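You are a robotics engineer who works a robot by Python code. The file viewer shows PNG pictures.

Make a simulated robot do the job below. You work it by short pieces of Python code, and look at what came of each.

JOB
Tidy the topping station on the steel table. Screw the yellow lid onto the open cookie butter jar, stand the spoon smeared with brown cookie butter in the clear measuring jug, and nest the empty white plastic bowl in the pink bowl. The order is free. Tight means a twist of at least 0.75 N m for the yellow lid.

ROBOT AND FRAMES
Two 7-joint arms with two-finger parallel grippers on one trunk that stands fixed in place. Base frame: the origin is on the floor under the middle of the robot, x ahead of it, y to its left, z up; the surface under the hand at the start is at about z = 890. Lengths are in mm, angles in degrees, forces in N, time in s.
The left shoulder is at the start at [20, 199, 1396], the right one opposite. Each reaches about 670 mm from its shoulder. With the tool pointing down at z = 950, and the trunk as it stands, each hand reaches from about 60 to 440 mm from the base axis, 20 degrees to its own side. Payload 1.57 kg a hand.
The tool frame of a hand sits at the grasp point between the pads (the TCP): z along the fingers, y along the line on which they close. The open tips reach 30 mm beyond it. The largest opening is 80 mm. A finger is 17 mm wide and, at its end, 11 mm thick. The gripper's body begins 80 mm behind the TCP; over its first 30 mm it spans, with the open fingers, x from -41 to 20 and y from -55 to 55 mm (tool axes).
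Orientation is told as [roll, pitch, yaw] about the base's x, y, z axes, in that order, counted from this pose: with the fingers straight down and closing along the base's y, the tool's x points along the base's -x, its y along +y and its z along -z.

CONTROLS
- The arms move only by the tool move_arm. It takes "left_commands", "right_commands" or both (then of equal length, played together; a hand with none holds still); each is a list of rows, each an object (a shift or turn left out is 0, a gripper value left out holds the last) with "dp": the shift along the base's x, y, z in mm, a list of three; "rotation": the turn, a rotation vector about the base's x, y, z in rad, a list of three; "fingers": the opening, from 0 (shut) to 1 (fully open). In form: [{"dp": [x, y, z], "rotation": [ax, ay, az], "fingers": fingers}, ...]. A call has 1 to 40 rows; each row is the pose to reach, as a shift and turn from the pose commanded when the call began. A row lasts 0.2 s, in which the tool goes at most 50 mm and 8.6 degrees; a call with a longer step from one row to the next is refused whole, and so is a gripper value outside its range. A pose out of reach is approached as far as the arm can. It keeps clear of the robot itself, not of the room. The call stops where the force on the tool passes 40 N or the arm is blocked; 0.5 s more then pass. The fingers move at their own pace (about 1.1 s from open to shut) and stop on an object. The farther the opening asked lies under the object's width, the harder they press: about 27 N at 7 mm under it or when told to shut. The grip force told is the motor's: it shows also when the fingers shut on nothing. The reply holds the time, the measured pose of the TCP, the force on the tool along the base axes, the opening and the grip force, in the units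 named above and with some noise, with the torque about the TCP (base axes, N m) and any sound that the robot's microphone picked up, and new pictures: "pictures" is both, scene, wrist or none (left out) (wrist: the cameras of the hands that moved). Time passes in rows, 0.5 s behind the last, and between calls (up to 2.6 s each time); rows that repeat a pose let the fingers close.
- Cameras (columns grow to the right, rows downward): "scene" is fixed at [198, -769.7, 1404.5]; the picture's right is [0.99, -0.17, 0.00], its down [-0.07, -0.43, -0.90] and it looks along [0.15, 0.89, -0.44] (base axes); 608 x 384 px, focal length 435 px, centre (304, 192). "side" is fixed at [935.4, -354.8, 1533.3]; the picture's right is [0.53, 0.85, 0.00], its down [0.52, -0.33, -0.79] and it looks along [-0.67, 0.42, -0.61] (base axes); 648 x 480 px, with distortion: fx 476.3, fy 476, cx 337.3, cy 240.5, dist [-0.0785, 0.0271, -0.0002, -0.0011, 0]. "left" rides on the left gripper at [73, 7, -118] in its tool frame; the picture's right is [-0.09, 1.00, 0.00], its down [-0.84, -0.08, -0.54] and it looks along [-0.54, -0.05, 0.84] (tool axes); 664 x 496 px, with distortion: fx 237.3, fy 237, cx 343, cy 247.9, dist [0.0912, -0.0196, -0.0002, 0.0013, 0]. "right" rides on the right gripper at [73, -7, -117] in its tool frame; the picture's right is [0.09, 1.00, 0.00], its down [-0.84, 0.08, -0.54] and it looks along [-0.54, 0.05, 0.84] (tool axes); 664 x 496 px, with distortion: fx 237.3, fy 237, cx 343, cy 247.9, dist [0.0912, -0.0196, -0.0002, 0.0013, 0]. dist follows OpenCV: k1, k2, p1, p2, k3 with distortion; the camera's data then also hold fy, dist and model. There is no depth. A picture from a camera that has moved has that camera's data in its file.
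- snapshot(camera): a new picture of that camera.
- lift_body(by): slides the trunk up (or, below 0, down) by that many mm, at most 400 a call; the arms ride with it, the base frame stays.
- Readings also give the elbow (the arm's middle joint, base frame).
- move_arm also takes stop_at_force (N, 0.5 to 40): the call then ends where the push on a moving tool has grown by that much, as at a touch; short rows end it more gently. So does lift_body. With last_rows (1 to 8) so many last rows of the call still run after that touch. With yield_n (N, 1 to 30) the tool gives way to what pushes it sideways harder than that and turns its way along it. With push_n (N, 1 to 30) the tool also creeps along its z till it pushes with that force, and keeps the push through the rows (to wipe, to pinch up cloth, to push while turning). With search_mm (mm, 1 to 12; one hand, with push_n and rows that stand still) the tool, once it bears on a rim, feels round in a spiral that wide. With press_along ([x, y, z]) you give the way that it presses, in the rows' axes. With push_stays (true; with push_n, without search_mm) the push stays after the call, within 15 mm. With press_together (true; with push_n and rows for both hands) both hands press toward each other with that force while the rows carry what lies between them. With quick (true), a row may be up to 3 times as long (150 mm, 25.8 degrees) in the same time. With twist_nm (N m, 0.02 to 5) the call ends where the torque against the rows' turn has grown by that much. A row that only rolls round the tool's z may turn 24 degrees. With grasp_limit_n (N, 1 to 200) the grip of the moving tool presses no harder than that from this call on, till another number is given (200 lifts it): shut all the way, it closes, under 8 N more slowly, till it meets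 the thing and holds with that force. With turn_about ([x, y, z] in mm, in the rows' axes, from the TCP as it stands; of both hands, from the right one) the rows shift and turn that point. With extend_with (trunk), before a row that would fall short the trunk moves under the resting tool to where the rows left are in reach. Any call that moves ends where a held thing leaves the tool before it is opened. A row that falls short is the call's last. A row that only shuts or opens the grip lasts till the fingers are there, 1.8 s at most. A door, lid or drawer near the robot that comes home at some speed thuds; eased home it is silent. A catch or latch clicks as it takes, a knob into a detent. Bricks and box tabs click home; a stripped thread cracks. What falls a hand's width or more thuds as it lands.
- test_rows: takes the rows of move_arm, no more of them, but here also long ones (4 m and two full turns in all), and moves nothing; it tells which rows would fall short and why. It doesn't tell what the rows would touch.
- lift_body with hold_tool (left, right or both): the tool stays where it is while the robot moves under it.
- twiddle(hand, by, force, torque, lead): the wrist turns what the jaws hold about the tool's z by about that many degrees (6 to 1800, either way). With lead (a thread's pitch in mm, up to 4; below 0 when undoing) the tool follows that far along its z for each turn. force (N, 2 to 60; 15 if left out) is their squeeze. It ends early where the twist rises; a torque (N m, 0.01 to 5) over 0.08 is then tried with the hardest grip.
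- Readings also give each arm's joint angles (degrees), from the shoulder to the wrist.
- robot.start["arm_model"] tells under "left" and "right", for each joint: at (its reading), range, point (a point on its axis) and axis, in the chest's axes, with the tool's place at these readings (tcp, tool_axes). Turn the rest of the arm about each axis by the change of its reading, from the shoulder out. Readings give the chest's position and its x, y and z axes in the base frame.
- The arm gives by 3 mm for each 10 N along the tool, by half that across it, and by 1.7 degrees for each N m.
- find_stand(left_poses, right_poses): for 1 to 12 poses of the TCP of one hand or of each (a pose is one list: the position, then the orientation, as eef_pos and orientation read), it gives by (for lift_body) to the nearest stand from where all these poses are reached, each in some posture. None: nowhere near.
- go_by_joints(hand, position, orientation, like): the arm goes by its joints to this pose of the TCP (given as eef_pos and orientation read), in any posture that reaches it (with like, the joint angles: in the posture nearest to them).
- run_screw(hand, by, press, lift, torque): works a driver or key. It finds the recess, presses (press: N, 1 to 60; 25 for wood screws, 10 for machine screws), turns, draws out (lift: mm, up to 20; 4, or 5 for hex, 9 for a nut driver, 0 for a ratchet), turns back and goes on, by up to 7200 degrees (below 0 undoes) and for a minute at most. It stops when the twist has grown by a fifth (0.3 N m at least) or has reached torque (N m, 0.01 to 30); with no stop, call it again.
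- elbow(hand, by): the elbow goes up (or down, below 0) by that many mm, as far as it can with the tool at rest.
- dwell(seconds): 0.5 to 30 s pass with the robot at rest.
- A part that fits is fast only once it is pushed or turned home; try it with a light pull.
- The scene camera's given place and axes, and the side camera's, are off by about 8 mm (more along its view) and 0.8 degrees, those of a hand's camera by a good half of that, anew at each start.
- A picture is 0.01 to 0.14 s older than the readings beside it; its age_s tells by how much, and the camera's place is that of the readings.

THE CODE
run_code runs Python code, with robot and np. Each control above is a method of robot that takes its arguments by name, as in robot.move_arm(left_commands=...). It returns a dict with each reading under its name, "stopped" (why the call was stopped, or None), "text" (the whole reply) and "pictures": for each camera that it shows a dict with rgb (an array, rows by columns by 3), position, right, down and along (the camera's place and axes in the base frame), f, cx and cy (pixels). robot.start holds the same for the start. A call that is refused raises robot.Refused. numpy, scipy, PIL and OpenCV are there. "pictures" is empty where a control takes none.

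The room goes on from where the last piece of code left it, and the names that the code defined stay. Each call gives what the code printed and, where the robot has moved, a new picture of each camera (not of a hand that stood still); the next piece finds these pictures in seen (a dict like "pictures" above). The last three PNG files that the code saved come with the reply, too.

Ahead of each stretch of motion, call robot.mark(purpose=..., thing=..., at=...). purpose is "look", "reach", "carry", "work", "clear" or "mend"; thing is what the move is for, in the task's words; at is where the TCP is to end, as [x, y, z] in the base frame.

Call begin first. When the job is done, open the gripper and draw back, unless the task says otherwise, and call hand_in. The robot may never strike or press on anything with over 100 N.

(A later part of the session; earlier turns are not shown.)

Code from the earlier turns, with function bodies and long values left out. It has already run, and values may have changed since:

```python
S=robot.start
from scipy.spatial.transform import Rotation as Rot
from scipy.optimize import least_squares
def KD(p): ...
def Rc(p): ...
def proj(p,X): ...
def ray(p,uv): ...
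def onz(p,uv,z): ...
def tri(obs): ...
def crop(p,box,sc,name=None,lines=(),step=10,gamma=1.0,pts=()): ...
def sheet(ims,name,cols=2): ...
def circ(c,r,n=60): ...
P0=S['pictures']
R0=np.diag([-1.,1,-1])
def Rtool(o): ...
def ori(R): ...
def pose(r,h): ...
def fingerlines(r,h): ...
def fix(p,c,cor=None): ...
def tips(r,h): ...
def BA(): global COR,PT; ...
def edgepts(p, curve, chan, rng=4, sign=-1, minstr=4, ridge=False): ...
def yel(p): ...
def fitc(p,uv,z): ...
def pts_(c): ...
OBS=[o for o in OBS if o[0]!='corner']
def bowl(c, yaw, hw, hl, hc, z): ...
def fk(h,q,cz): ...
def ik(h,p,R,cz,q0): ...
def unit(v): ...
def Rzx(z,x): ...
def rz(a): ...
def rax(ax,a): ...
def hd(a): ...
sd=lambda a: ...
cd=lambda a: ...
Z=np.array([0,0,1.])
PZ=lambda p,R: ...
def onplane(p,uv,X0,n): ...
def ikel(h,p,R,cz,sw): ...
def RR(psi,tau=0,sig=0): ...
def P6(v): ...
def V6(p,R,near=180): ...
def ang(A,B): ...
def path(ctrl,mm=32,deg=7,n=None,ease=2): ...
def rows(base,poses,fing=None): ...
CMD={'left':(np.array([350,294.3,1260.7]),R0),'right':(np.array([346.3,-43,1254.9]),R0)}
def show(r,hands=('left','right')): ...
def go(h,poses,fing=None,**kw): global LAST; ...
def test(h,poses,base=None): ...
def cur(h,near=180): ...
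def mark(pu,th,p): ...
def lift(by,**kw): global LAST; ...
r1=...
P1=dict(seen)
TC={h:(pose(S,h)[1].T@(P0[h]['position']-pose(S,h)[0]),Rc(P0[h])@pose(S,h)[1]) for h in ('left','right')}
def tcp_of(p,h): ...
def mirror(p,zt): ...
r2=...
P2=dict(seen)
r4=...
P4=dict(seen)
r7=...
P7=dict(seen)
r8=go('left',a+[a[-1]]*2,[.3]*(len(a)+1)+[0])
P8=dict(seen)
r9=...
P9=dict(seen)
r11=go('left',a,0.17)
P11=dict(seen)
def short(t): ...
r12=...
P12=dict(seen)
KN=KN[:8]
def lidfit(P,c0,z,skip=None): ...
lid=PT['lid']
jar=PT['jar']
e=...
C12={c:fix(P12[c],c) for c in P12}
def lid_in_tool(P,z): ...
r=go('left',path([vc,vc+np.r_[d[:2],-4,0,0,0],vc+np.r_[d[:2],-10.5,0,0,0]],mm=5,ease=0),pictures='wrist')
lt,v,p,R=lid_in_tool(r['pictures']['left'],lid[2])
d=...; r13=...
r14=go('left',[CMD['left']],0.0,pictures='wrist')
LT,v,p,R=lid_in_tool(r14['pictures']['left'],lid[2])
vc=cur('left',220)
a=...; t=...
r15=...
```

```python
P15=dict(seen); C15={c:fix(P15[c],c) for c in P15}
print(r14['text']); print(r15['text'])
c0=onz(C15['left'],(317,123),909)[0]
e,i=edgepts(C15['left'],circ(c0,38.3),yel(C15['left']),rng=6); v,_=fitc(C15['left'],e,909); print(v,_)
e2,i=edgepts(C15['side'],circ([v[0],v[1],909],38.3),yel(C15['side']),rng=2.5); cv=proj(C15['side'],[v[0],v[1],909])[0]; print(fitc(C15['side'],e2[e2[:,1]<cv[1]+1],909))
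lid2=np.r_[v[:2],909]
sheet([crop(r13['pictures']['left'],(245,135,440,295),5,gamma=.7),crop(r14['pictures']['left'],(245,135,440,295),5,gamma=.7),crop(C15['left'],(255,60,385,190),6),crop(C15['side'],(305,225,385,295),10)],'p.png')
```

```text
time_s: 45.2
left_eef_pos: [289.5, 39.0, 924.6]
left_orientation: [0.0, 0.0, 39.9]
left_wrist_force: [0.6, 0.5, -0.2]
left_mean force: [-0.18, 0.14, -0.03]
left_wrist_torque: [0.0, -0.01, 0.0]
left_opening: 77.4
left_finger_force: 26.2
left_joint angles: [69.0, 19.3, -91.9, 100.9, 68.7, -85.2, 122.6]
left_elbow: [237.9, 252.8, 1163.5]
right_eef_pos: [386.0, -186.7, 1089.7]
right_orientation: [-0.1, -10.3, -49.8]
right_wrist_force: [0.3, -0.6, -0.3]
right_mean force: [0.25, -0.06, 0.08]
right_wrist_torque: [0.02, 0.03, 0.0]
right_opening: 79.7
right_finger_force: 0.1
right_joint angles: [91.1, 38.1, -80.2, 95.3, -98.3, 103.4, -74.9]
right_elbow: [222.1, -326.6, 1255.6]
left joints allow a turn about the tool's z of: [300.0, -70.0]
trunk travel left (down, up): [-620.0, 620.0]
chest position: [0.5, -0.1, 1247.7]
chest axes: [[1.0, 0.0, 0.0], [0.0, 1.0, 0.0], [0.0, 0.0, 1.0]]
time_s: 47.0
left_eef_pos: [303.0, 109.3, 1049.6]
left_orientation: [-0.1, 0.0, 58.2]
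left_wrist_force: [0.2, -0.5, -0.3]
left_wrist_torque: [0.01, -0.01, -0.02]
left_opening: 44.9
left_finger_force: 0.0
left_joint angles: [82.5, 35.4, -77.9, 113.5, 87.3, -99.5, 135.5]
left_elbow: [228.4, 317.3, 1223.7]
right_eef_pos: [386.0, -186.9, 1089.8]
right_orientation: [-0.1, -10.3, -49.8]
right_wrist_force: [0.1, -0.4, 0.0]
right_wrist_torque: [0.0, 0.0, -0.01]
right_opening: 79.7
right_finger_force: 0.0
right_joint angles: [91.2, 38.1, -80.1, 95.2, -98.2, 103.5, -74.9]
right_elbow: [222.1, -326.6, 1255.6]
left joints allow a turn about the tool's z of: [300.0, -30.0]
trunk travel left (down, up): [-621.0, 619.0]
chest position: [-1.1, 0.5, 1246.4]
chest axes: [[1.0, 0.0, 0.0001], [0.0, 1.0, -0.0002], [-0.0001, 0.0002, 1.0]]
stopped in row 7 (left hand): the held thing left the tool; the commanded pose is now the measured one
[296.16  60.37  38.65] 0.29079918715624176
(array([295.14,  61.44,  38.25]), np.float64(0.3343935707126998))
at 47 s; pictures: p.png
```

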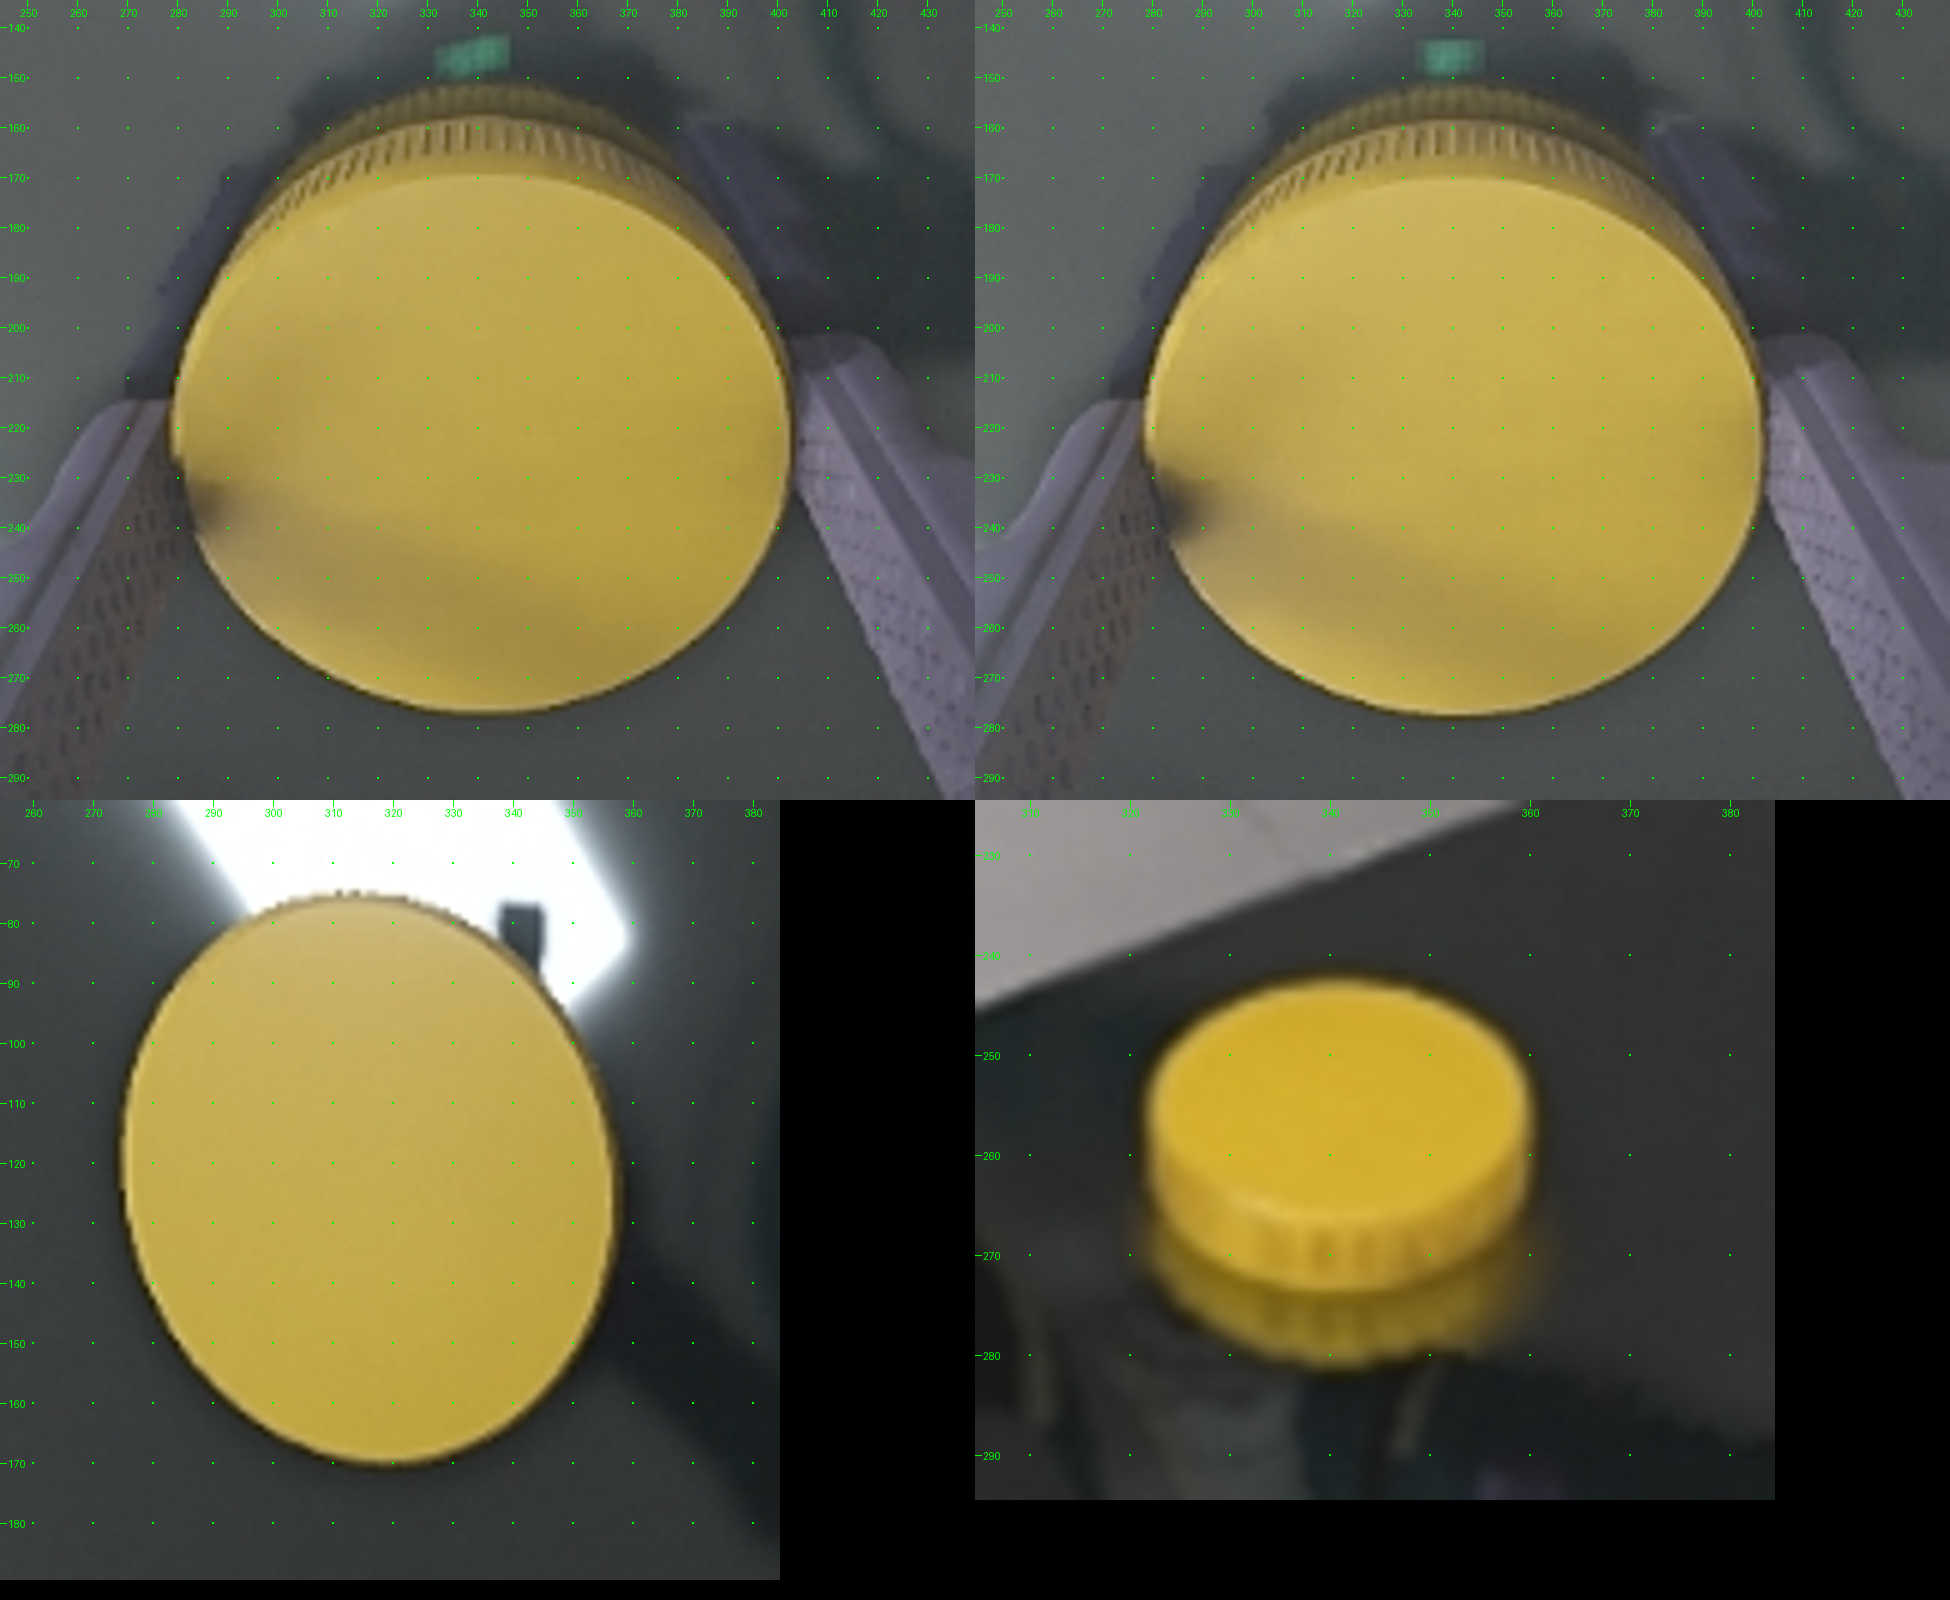

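```python
vc=cur('left',240); PSL=238
vpre=[295.6,60.8,915,PSL,0,0]
mark('mend','yellow lid',[295.6,60.8,922])
a=path([vc,[295.6,60.8,975,PSL,0,0],vpre],mm=22)
r16=go('left',a,1.0,pictures='wrist')
lt,v,p,R=lid_in_tool(r16['pictures']['left'],909); print(lt,v,p)
```

```text
t 49.5 stopped None chest [-1.1, 0.6, 1246.4]
left [296.4, 60.7, 945.5] [-0.2, -0.5, 58.2] F [0.1, -0.1, 0.1] T [0.0, 0.0, -0.02] open 80.0 0.0 q [69.9, 24.4, -87.8, 105.4, 70.4, -89.0, 139.0] el [234.0, 273.2, 1168.0]
{"left joints allow a turn about the tool's z of": [310.0, -50.0]}
  err [ 0.8 -0.1  0.5] 0.57
[ 0.09  0.92 36.74] [296.5   61.83  38.85] [297.11  61.31 945.74]
at 49 s; pictures: scene, left, side
```

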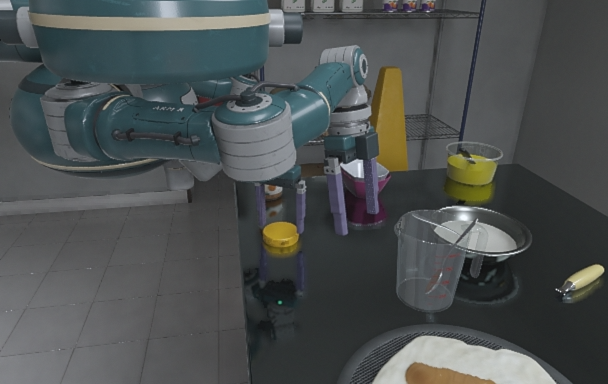

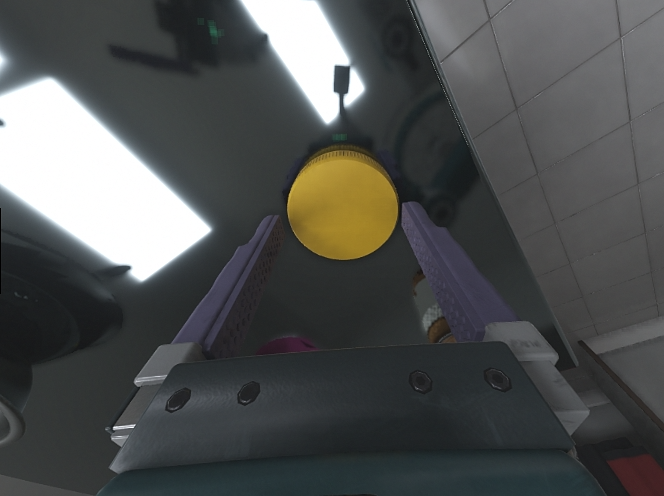

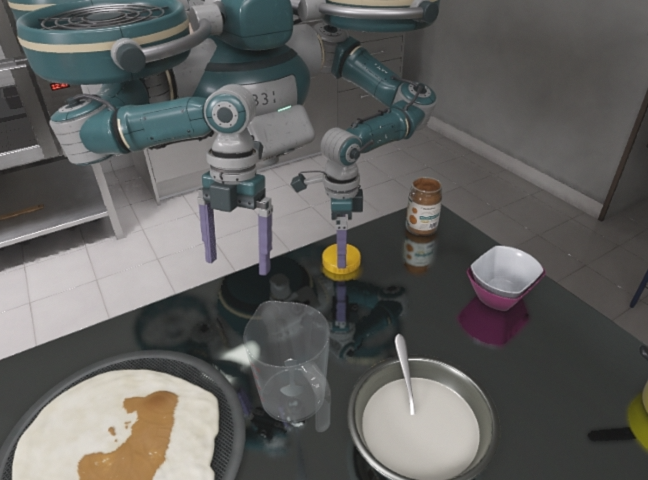

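```python
CMD['left']=(np.array([296.6,61,945.6]),Rtool(r16['left_orientation']))
d=R@np.r_[lt[:2],0]
vc=cur('left',240); xy=CMD['left'][0][:2]+d[:2]+CMD['left'][1][:2,2]*36.7
a=path([vc,np.r_[xy,911,PSL,0,0],np.r_[xy,891.2,PSL,0,0]],mm=3.5,ease=0)
r17=go('left',a,stop_at_force=3,pictures='wrist')
lt,v,p,R=lid_in_tool(r17['pictures']['left'],909); print(lt,v,p)
def lid_held(P,rad=38.45):
    p,R=tcp_of(P,'left'); Cx=fix(P,'left'); z=p[2]-13
    q=dict(Cx); q['position']=(Cx['position']-p)@R*[-1,1,-1]; M=Rc(Cx)@R@R0; q['right'],q['down'],q['along']=M
    e,i=edgepts(q,circ([0,0,-13],38.3),yel(q),rng=5,minstr=3)
    X=onz(q,e,-13); far=((q['position'][:2]-X[:,:2])*X[:,:2]).sum(1)<0
    v,s_=fitc(q,e[far],-13); vn,_=fitc(q,e,-13)
    return v,vn,e[:,1].min(),e[:,1].max()
if lt[2]<16:
    r18=go('left',[CMD['left']]*3,0.0,pictures='wrist'); print(lid_held(r18['pictures']['left']))
    vc=cur('left',240)
    r19=go('left',path([vc,vc+[0,0,15,0,0,0]],mm=5,ease=1),pictures='wrist'); print(lid_held(r19['pictures']['left']))
```

```text
t 51.2 stopped None chest [-1.1, 0.6, 1246.4]
left [293.5, 61.2, 920.6] [0.1, 0.3, 57.7] F [0.6, -0.2, -0.2] T [0.01, -0.01, 0.03] open 80.0 0.1 q [66.8, 24.3, -89.5, 102.9, 67.7, -85.9, 137.0] el [229.9, 275.1, 1157.0]
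{"left joints allow a turn about the tool's z of": [310.0, -50.0]}
  err [-2.54 -0.41 -0.6 ] 0.44
[ 0.36 -0.6  11.37] [295.19  60.56  38.29] [294.94  61.24 920.37]
t 52.4 stopped None chest [-1.1, 0.6, 1246.4]
left [293.5, 61.3, 920.6] [0.1, 0.3, 57.7] F [-0.2, 0.2, -0.8] T [-0.03, 0.01, -0.01] open 78.0 26.8 q [66.8, 24.3, -89.4, 102.9, 67.6, -85.9, 137.0] el [230.7, 277.8, 1157.2]
{'left_mean force': [-0.1, -0.06, -0.08], 'right_mean force': [0.01, -0.25, 0.18], "left joints allow a turn about the tool's z of": [310.0, -50.0]}
  err [-2.54 -0.31 -0.6 ] 0.44
(array([ 1.58, -0.3 , 39.1 ]), array([ 1.63, -0.44, 39.07]), np.float64(167.5683507436041), np.float64(281.25637120116164))
t 53.5 stopped None chest [-1.1, 0.6, 1246.4]
left [295.0, 62.3, 935.7] [0.1, 0.3, 57.7] F [0.1, 1.2, -0.6] T [0.04, -0.04, -0.04] open 78.0 27.1 q [68.3, 24.8, -88.0, 104.4, 69.5, -87.8, 137.4] el [232.6, 273.2, 1163.1]
{"left joints allow a turn about the tool's z of": [310.0, -50.0]}
  err [-1.04  0.69 -0.5 ] 0.44
(array([ 1.54, -0.32, 39.14]), array([ 1.29, -0.5 , 39.28]), np.float64(167.44513112800487), np.float64(281.2563712011616))
at 54 s; pictures: scene, left, side
```

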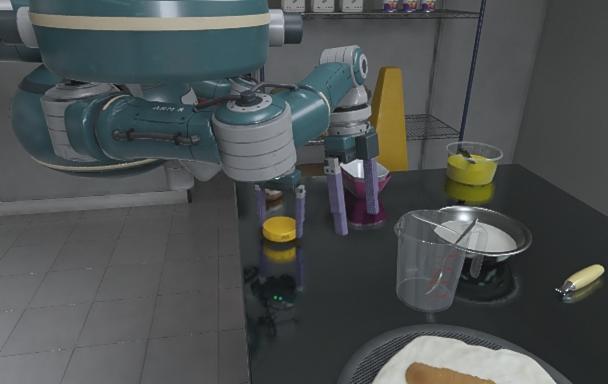

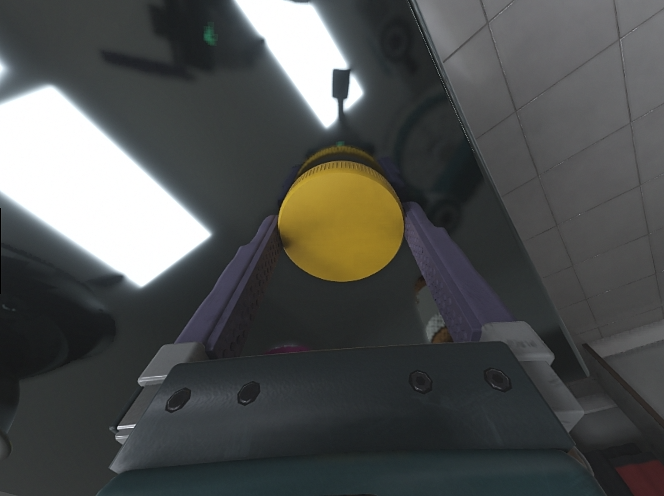

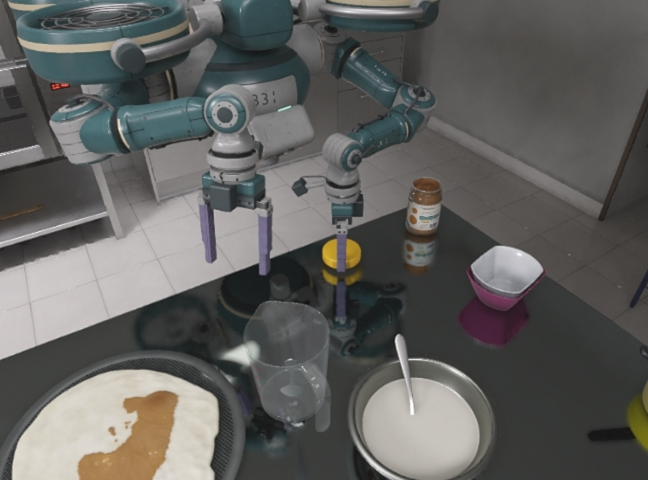

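```python
CMD['left']=(np.array([295,61.8,935.7]),Rtool([.08,.3,57.8]))
vc=cur('left',240)
for PS2 in (290,275,260):
    vab=[jar[0],jar[1],1020,PS2,0,0]
    a=path([vc,[305,100,950,238,0,0],[315,175,1032,250,0,0],vab],mm=16,deg=5,ease=3)
    t=test('left',a)
    if 'every row' in t['text']: break
print([(round(np.linalg.norm((q[0]-jar)[:2])),round(q[0][2]-30)) for q in a])
ok=all(q[0][2]-30>1017 for q in a if np.linalg.norm((q[0]-jar)[:2])<80)
print(ok)
if 'every row' in t['text'] and ok:
    mark('carry','yellow lid',a[-1][0])
    r20=go('left',a,pictures='wrist'); print(lid_held(r20['pictures']['left']))
```

```text
21 every row is in reach
[(220, 909), (215, 914), (208, 923), (198, 935), (188, 946), (178, 958), (168, 969), (157, 981), (147, 992), (136, 1002), (122, 1010), (108, 1015), (93, 1019), (78, 1021), (63, 1022), (49, 1023), (34, 1023), (21, 1022), (10, 1021), (3, 1020), (0, 1020)]
True
t 58.0 stopped None chest [0.2, 0.4, 1245.5]
left [289.7, 282.6, 1050.9] [-0.1, 0.3, 109.8] F [-0.1, -0.1, 0.3] T [0.01, 0.0, 0.01] open 78.0 27.5 q [77.6, 72.7, -72.2, 118.1, 89.6, -96.7, 154.7] el [116.1, 420.0, 1234.8]
{"left joints allow a turn about the tool's z of": [320.0, -10.0]}
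  err [-0.34 -1.66  0.9 ] 0.37
(array([ 1.46, -0.08, 39.21]), array([ 0.69,  0.11, 39.74]), np.float64(167.36835253039754), np.float64(281.3563711919057))
at 58 s; pictures: scene, left, side
```

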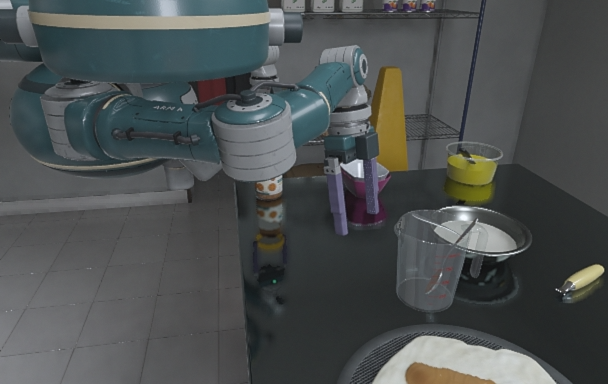

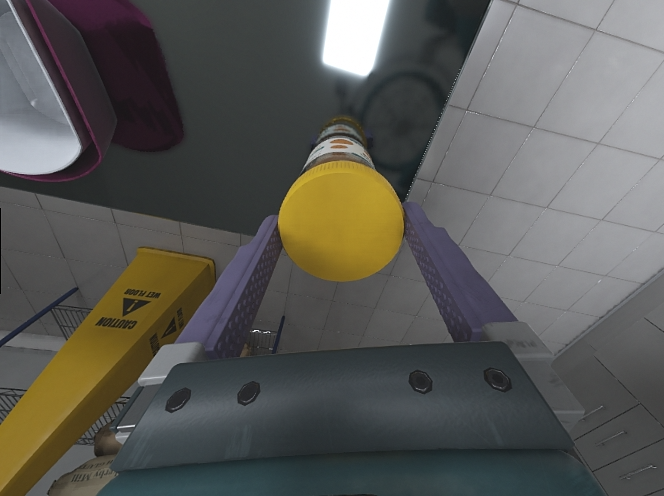

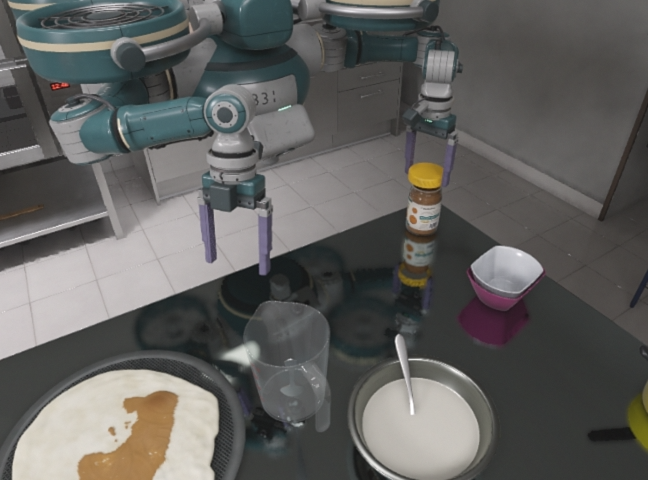

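```python
P20=dict(seen)
az,tl,zg=80,16,940
zt=RR(az,90-tl)[:,2]; tip=np.array([jar[0],jar[1],zg])+zt*15
vr=cur('right',130)
vpre=np.r_[tip-zt*55,az,90-tl,0]
d=path([vr,[345,-60,1000,110,20,0],np.r_[tip-zt*150+[8,0,0],az+3,86-tl,0],vpre],mm=34,deg=7.5)
t=test('right',d+[P6(np.r_[tip,az,90-tl,0])])
print([(q[0]+30*q[1][:,2]).round().tolist() for q in d[::2]])
if 'every row' in t['text']:
    mark('reach','cookie butter jar',tip-30*zt)
    r21=go('right',d,1.0)
```

```text
18 every row is in reach
[[387.0, -181.0, 1056.0], [372.0, -137.0, 1037.0], [353.0, -83.0, 1018.0], [335.0, -29.0, 1002.0], [317.0, 26.0, 991.0], [300.0, 84.0, 984.0], [286.0, 150.0, 974.0], [282.0, 214.0, 960.0], [283.0, 246.0, 951.0]]
t 62.1 stopped None chest [-0.3, 0.4, 1243.7]
right [278.8, 215.6, 960.3] [0.3, 73.6, -99.5] F [0.6, 0.0, -0.2] T [-0.01, 0.01, -0.02] open 79.7 0.1 q [35.8, 3.3, -78.0, 80.5, -115.8, 14.9, -29.9] el [162.0, -185.8, 1052.6]
{"right joints allow a turn about the tool's z of": [140.0, -200.0]}
  err [ 0.44 -2.39  1.01] 0.46
at 62 s; pictures: scene, right, side
```

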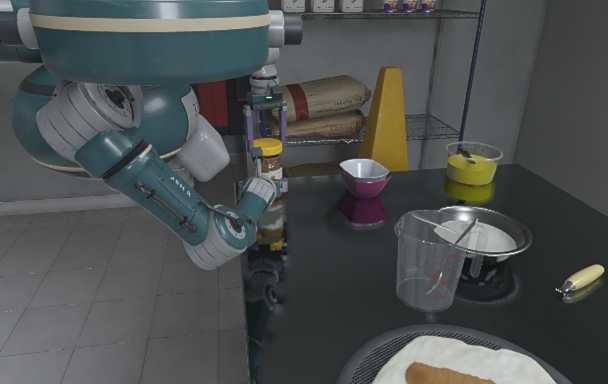

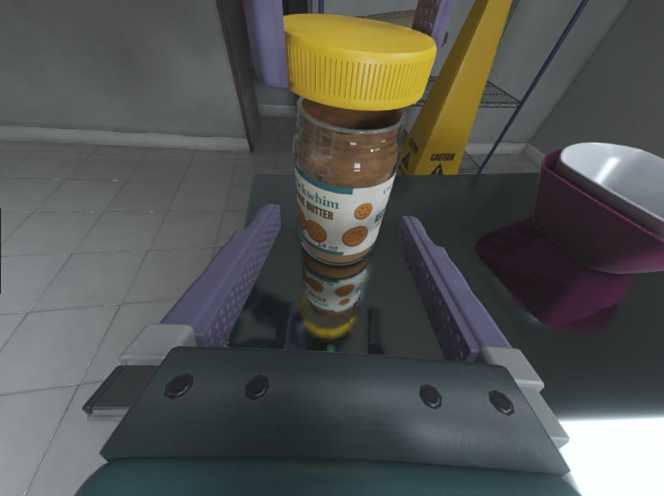

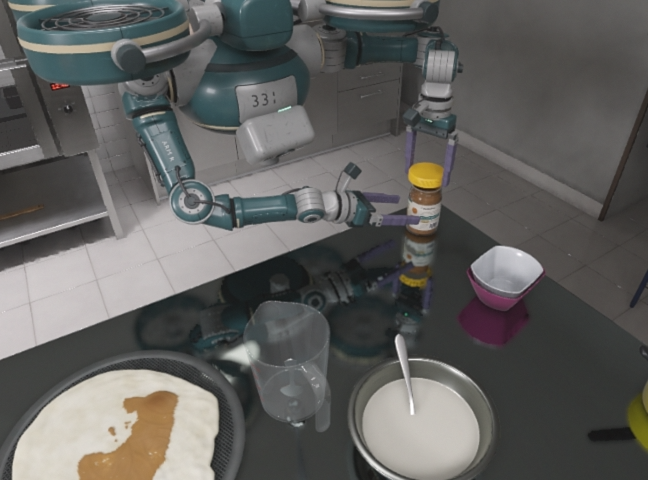

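```python
P21=dict(seen); C21={c:fix(P21[c],c) for c in P21}
pL,RL=pose(r21,'left'); print(pL,r21['left_orientation'],tcp_of(P20['left'],'left')[0])
L=[circ(jar,32),circ([jar[0],jar[1],972],37),circ([jar[0],jar[1],905],37),circ(pL-30*Z,38.7),circ(pL-11.3*Z,38.3)]
crop(C21['right'],(250,5,450,285),5,'q.png',lines=L,gamma=.8)
p,R=tcp_of(P21['right'],'right'); print(p,(np.r_[jar[:2],940]-p)@R)
```

```text
[ 289.7  282.8 1051.1] [-0.1, 0.2, 109.8] [ 289.58  282.28 1048.44]
[279.03 214.91 958.9 ] [ 1.67 -1.09 72.69]
at 62 s; pictures: q.png
```

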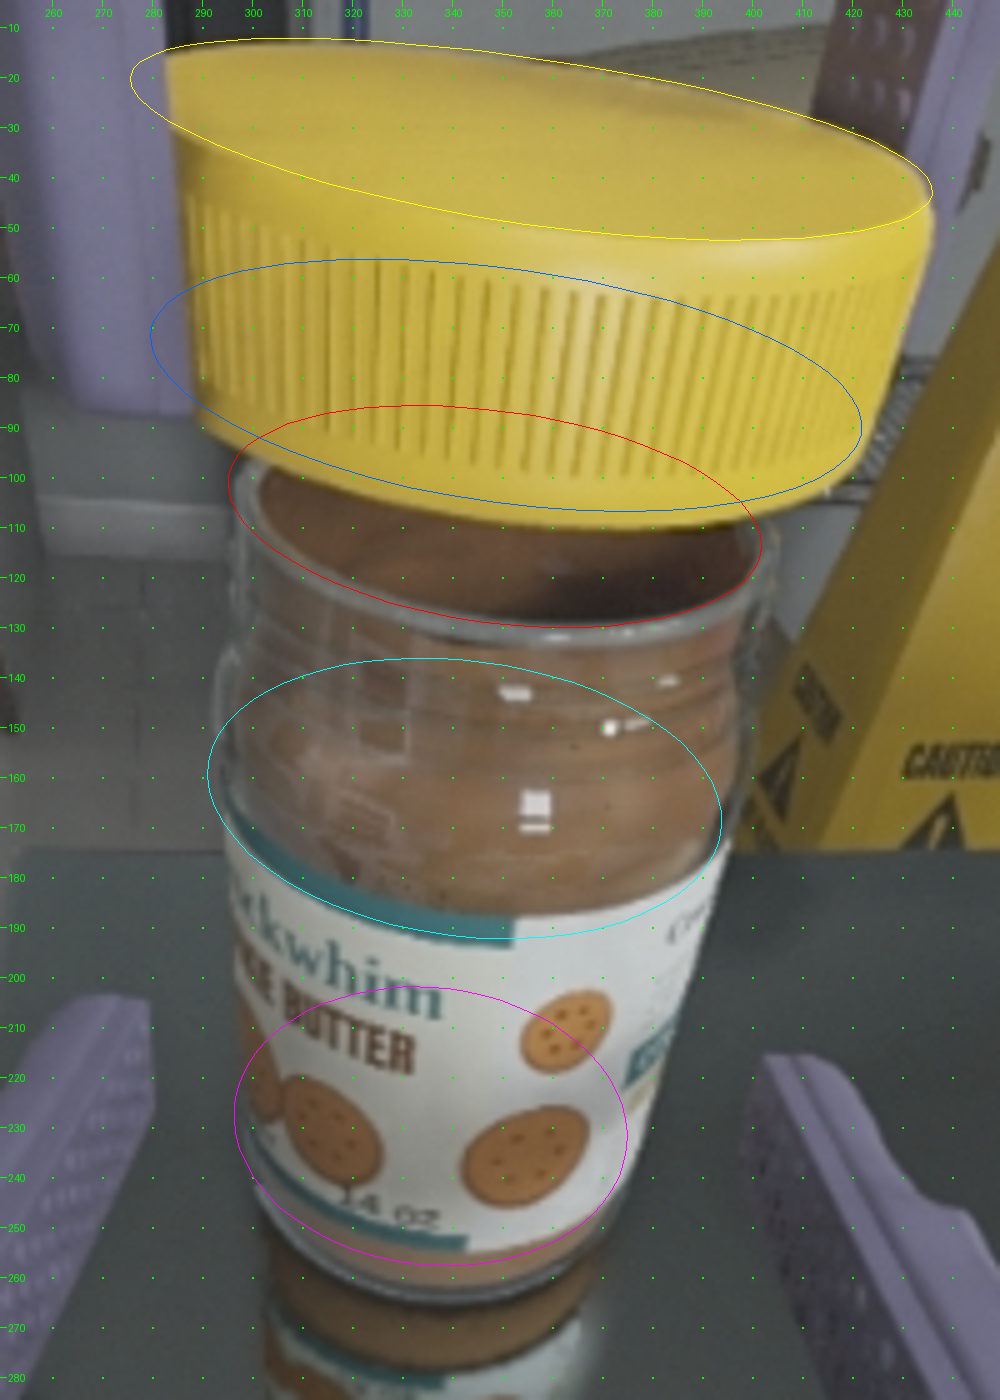

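```python
vin=np.r_[tip+zt*1.5,az,90-tl,0]
mark('reach','cookie butter jar',P6(vin)[0])
r=go('right',path([cur('right',80),vin],mm=5,ease=1),stop_at_force=4,pictures='wrist')
Pa=r['pictures']['right']; Ca=fix(Pa,'right')
ims=[crop(Ca,(235,0,475,330),3,lines=L[:3],gamma=.8)]
if not r['stopped']:
    r22=go('right',[CMD['right']]*2,0.0,pictures='wrist')
    ims.append(crop(fix(r22['pictures']['right'],'right'),(235,0,475,330),3,lines=L[:3],gamma=.8))
sheet(ims,'q2.png')
```

```text
t 65.1 stopped None chest [0.6, -0.4, 1246.0]
right [288.5, 270.7, 942.9] [0.3, 73.7, -99.5] F [1.0, 0.8, -0.1] T [-0.01, -0.02, -0.02] open 79.7 0.1 q [35.5, -13.5, -75.4, 54.9, -83.9, 14.1, -67.8] el [156.0, -118.5, 1062.8]
{"right joints allow a turn about the tool's z of": [360.0, -100.0]}
  err [ 0.71 -0.78 -0.82] 0.38
t 66.4 stopped None chest [0.6, -0.4, 1246.0]
right [288.5, 270.6, 942.8] [0.5, 73.6, -99.4] F [-0.7, 0.1, -0.1] T [-0.02, -0.02, -0.03] open 72.7 26.9 q [35.5, -13.5, -75.4, 54.9, -83.9, 14.1, -67.8] el [156.0, -118.5, 1062.8]
{'left_mean force': [-0.01, -0.07, -0.28], 'right_mean force': [-0.03, -0.09, -0.08], "right joints allow a turn about the tool's z of": [360.0, -100.0]}
  err [ 0.71 -0.88 -0.92] 0.44
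at 66 s; pictures: scene, right, side, q2.png
```

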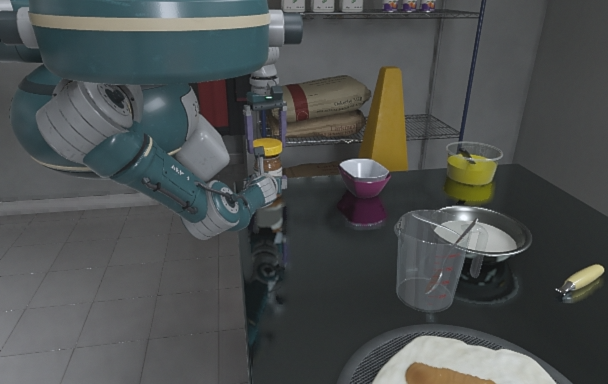

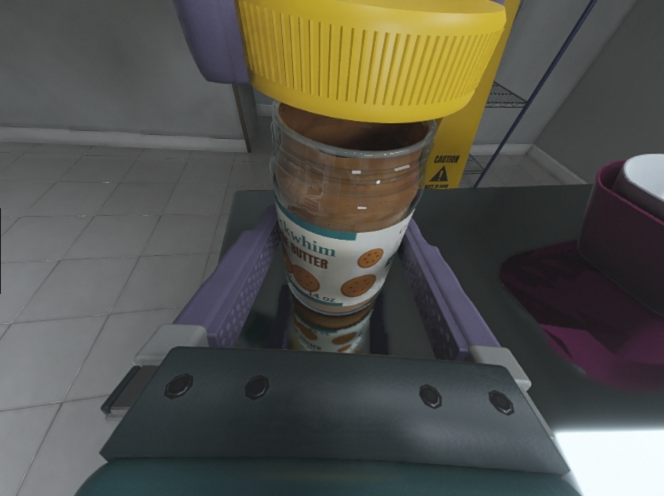

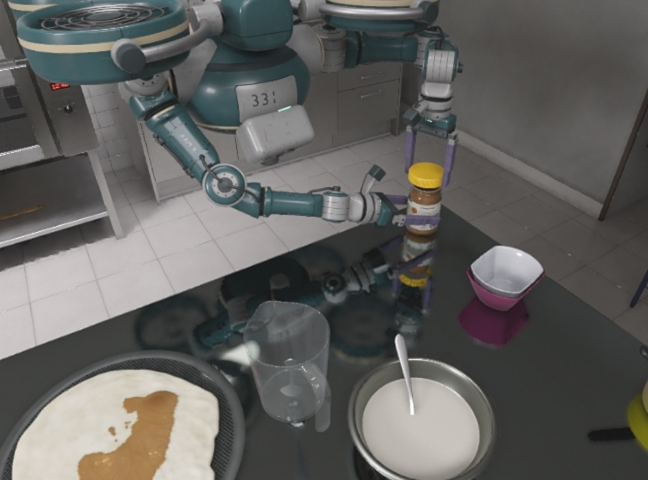

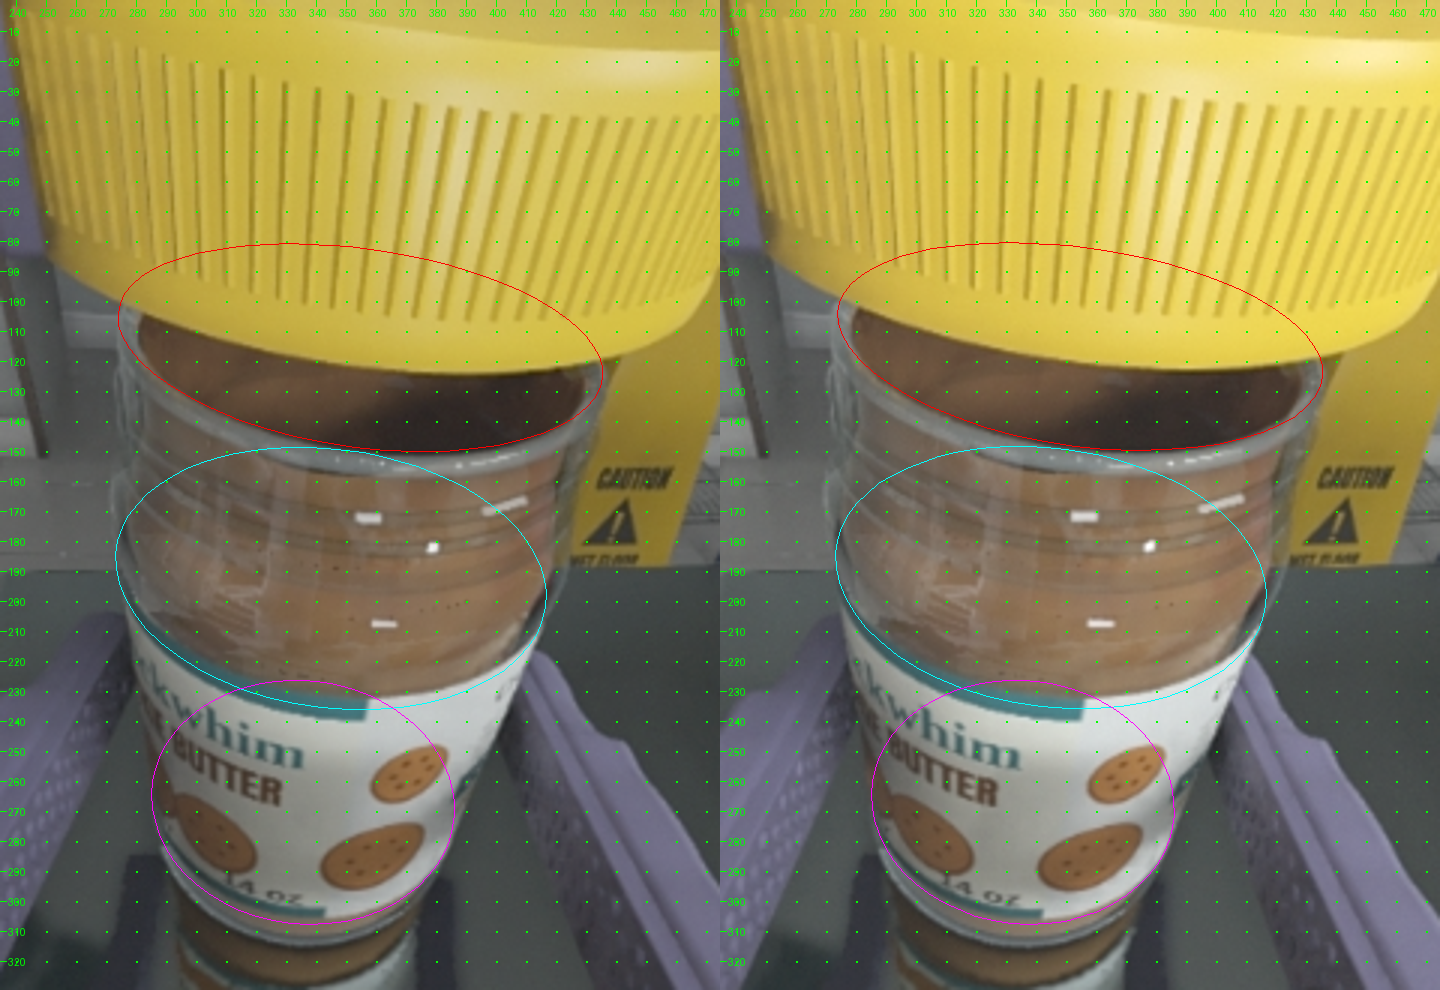

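```python
P22=dict(seen); C22={c:fix(P22[c],c) for c in P22}
def fit3(Cx,e,r,c0):
    def f(v): 
        uv=proj(Cx,circ(v,r,720)); return np.sqrt(((e[:,None]-uv[None])**2).sum(2).min(1))*np.sign(np.linalg.norm(onz(Cx,e,v[2])[:,:2]-v[:2],axis=1)-r)
    def f2(v): return np.linalg.norm(onz(Cx,e,v[2])[:,:2]-v[:2],axis=1)-r
    s=least_squares(f2,c0,loss='soft_l1',f_scale=.3); return s.x,np.std(s.fun)
Cx=C22['right']
cv=circ([290,282.5,1019.5],38.7,120); e,i=edgepts(Cx,cv,yel(Cx),rng=7,minstr=6)
an=i*3; m=(an>215)&(an<325); el=e[m]
for r_ in (38.3,38.7): print('lid',r_,fit3(Cx,el,r_,[290,283,1020]))
cv=circ([290,284,1005.5],32,120); ej,i=edgepts(Cx,cv,Cx['rgb'][...,2],rng=6,ridge=True,minstr=5)
an=i*3; ej=ej[(an>180)&(an<340)]
for r_ in (31.5,32): print('jar',r_,fit3(Cx,ej,r_,[290,284,1006]))
sheet([crop(Cx,(235,50,500,200),4,pts=np.vstack([el,ej])),crop(C22['side'],(395,150,460,240),9,lines=[circ([289.7,282.7,1020],38.7),circ([289.7,282.7,1039],38.3),circ([290,284.3,975],36.6)]),],'q3.png')
```

```text
lid 38.3 (array([ 287.34,  279.16, 1020.34]), np.float64(0.06775511224388174))
lid 38.7 (array([ 287.57,  280.2 , 1020.08]), np.float64(0.06846279705814207))
jar 31.5 (array([ 288.57,  282.33, 1006.47]), np.float64(0.47967975188014395))
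jar 32 (array([ 288.93,  283.96, 1005.86]), np.float64(0.4874880462037735))
at 66 s; pictures: none, as the robot has not moved
```

View /workdir/runs/start0/q3.png

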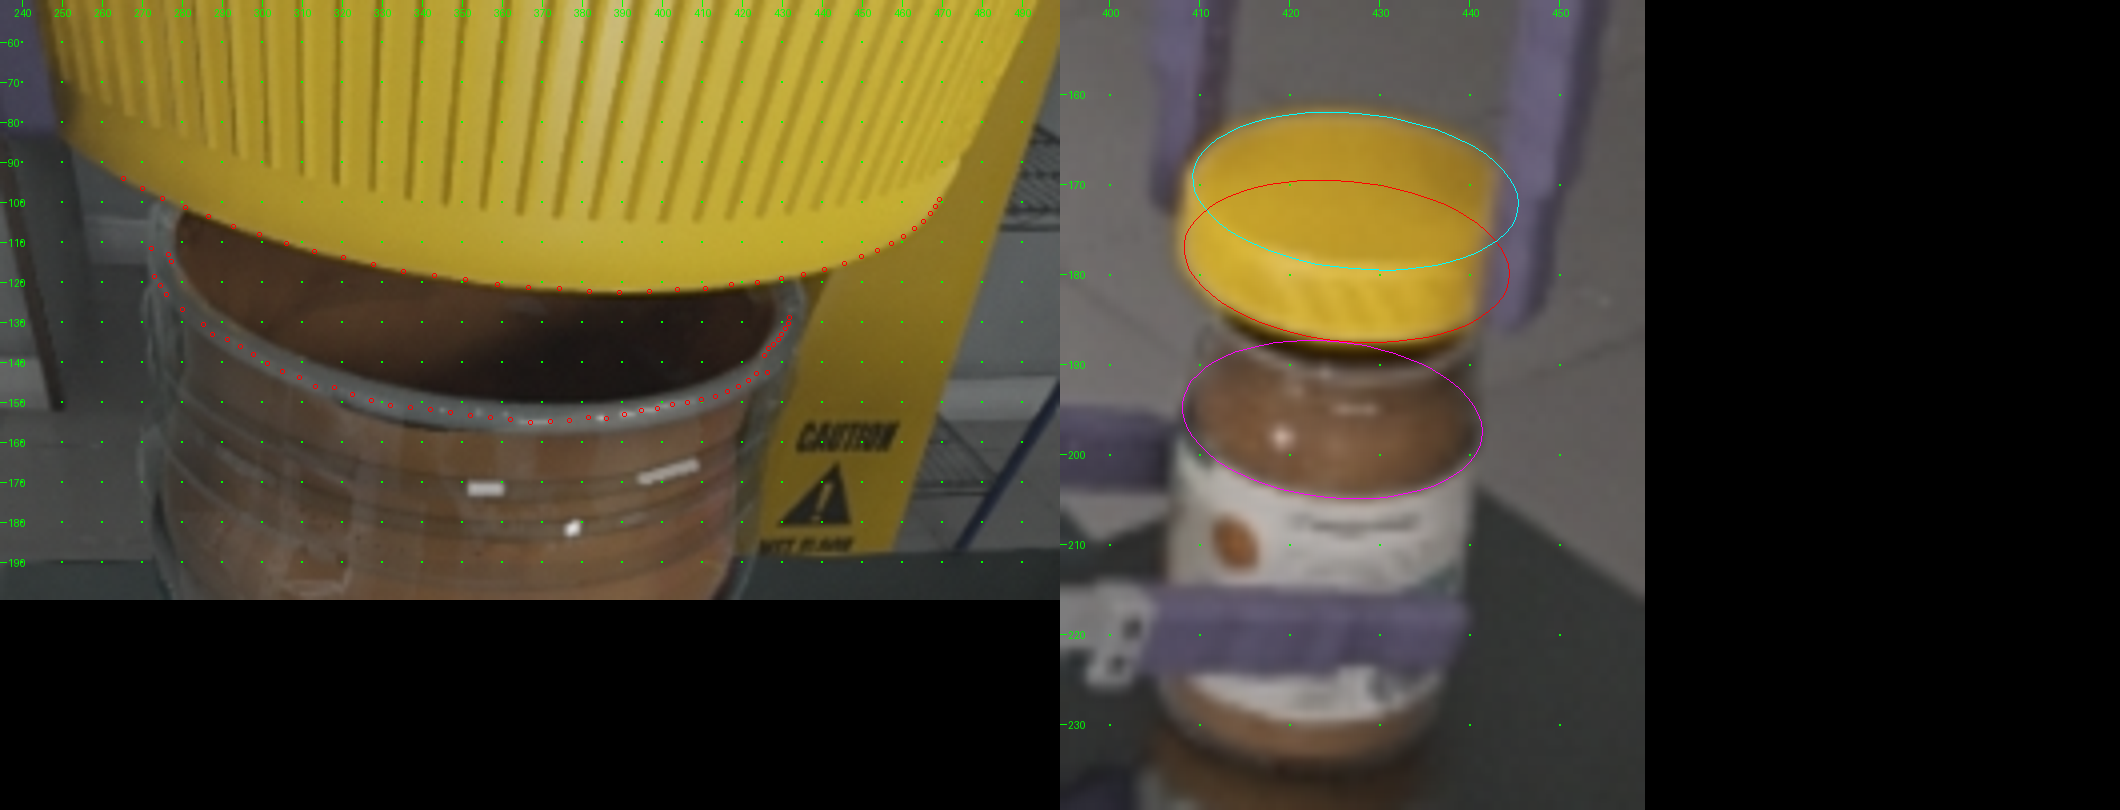

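```python
CMD['left']=(np.array([289.7,282.7,1050.3]),Rtool([-.05,.15,109.9]))
vc=cur('left',290)
xy=np.array([290.5,285.0])
mark('carry','yellow lid',np.r_[xy,1024])
a=path([vc,np.r_[xy,1015,290,0,0],np.r_[xy,1008,290,0,0],np.r_[xy,989,290,0,0]],mm=2.2,ease=0)
r23=go('left',a,stop_at_force=4)
show(r23,('right',))
```

```text
t 69.7 stopped stopped in row 14 (left hand): the force on the tool changed by as much as was asked; the commanded pose now lies on the row's line, as far along as the tool got chest [0.6, -0.4, 1246.0]
left [291.1, 286.8, 1025.3] [0.2, 0.1, 110.1] F [0.0, 0.6, -0.1] T [-0.05, 0.02, 0.02] open 78.0 27.0 q [74.0, 72.8, -73.9, 117.0, 86.4, -92.8, 153.6] el [114.3, 417.7, 1227.2]
{"left joints allow a turn about the tool's z of": [320.0, -10.0], 'stopped in row 14 (left hand)': "the force on the tool changed by as much as was asked; the commanded pose now lies on the row's line, as far along as the tool got"}
  err [0.6 1.8 6.3] 0.24
t 69.7 stopped stopped in row 14 (left hand): the force on the tool changed by as much as was asked; the commanded pose now lies on the row's line, as far along as the tool got chest [0.6, -0.4, 1246.0]
right [288.5, 270.7, 942.8] [0.5, 73.6, -99.4] F [0.4, -0.6, 0.3] T [0.05, 0.07, 0.04] open 72.7 26.8 q [35.5, -13.5, -75.4, 54.9, -83.9, 14.1, -67.7] el [156.0, -118.5, 1062.8]
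{"left joints allow a turn about the tool's z of": [320.0, -10.0], 'stopped in row 14 (left hand)': "the force on the tool changed by as much as was asked; the commanded pose now lies on the row's line, as far along as the tool got"}
at 70 s; pictures: scene, left, side
```

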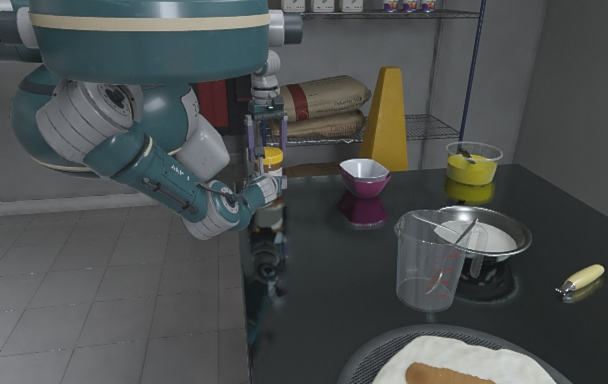

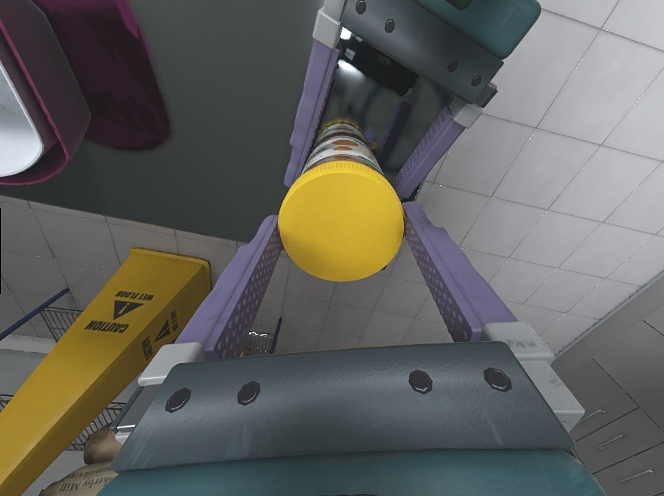

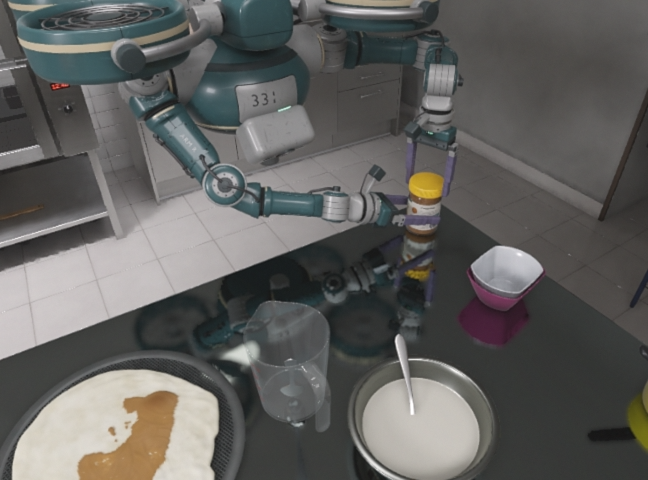

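```python
def snap(c): return robot.snapshot(camera=c)['pictures'][c]
Pr23=snap('right'); Cx=fix(Pr23,'right')
def lidbot(Cx,c0):
    e,i=edgepts(Cx,circ(c0,38.7,120),yel(Cx),rng=9,minstr=6); an=i*3; el=e[(an>205)&(an<325)]
    v,s_=fit3(Cx,el,38.7,c0); return v,s_,el
v,s_,el=lidbot(Cx,[288.5,283.5,994.5]); print(v,s_)
crop(Cx,(215,40,500,330),4,'r1.png',pts=el,lines=[circ([288.8,283.2,974],36.5),circ(v,38.7),circ(v+19*Z,38.3)])
```

```text
[289.69 284.64 994.15] 0.5088308741040232
at 70 s; pictures: r1.png
```

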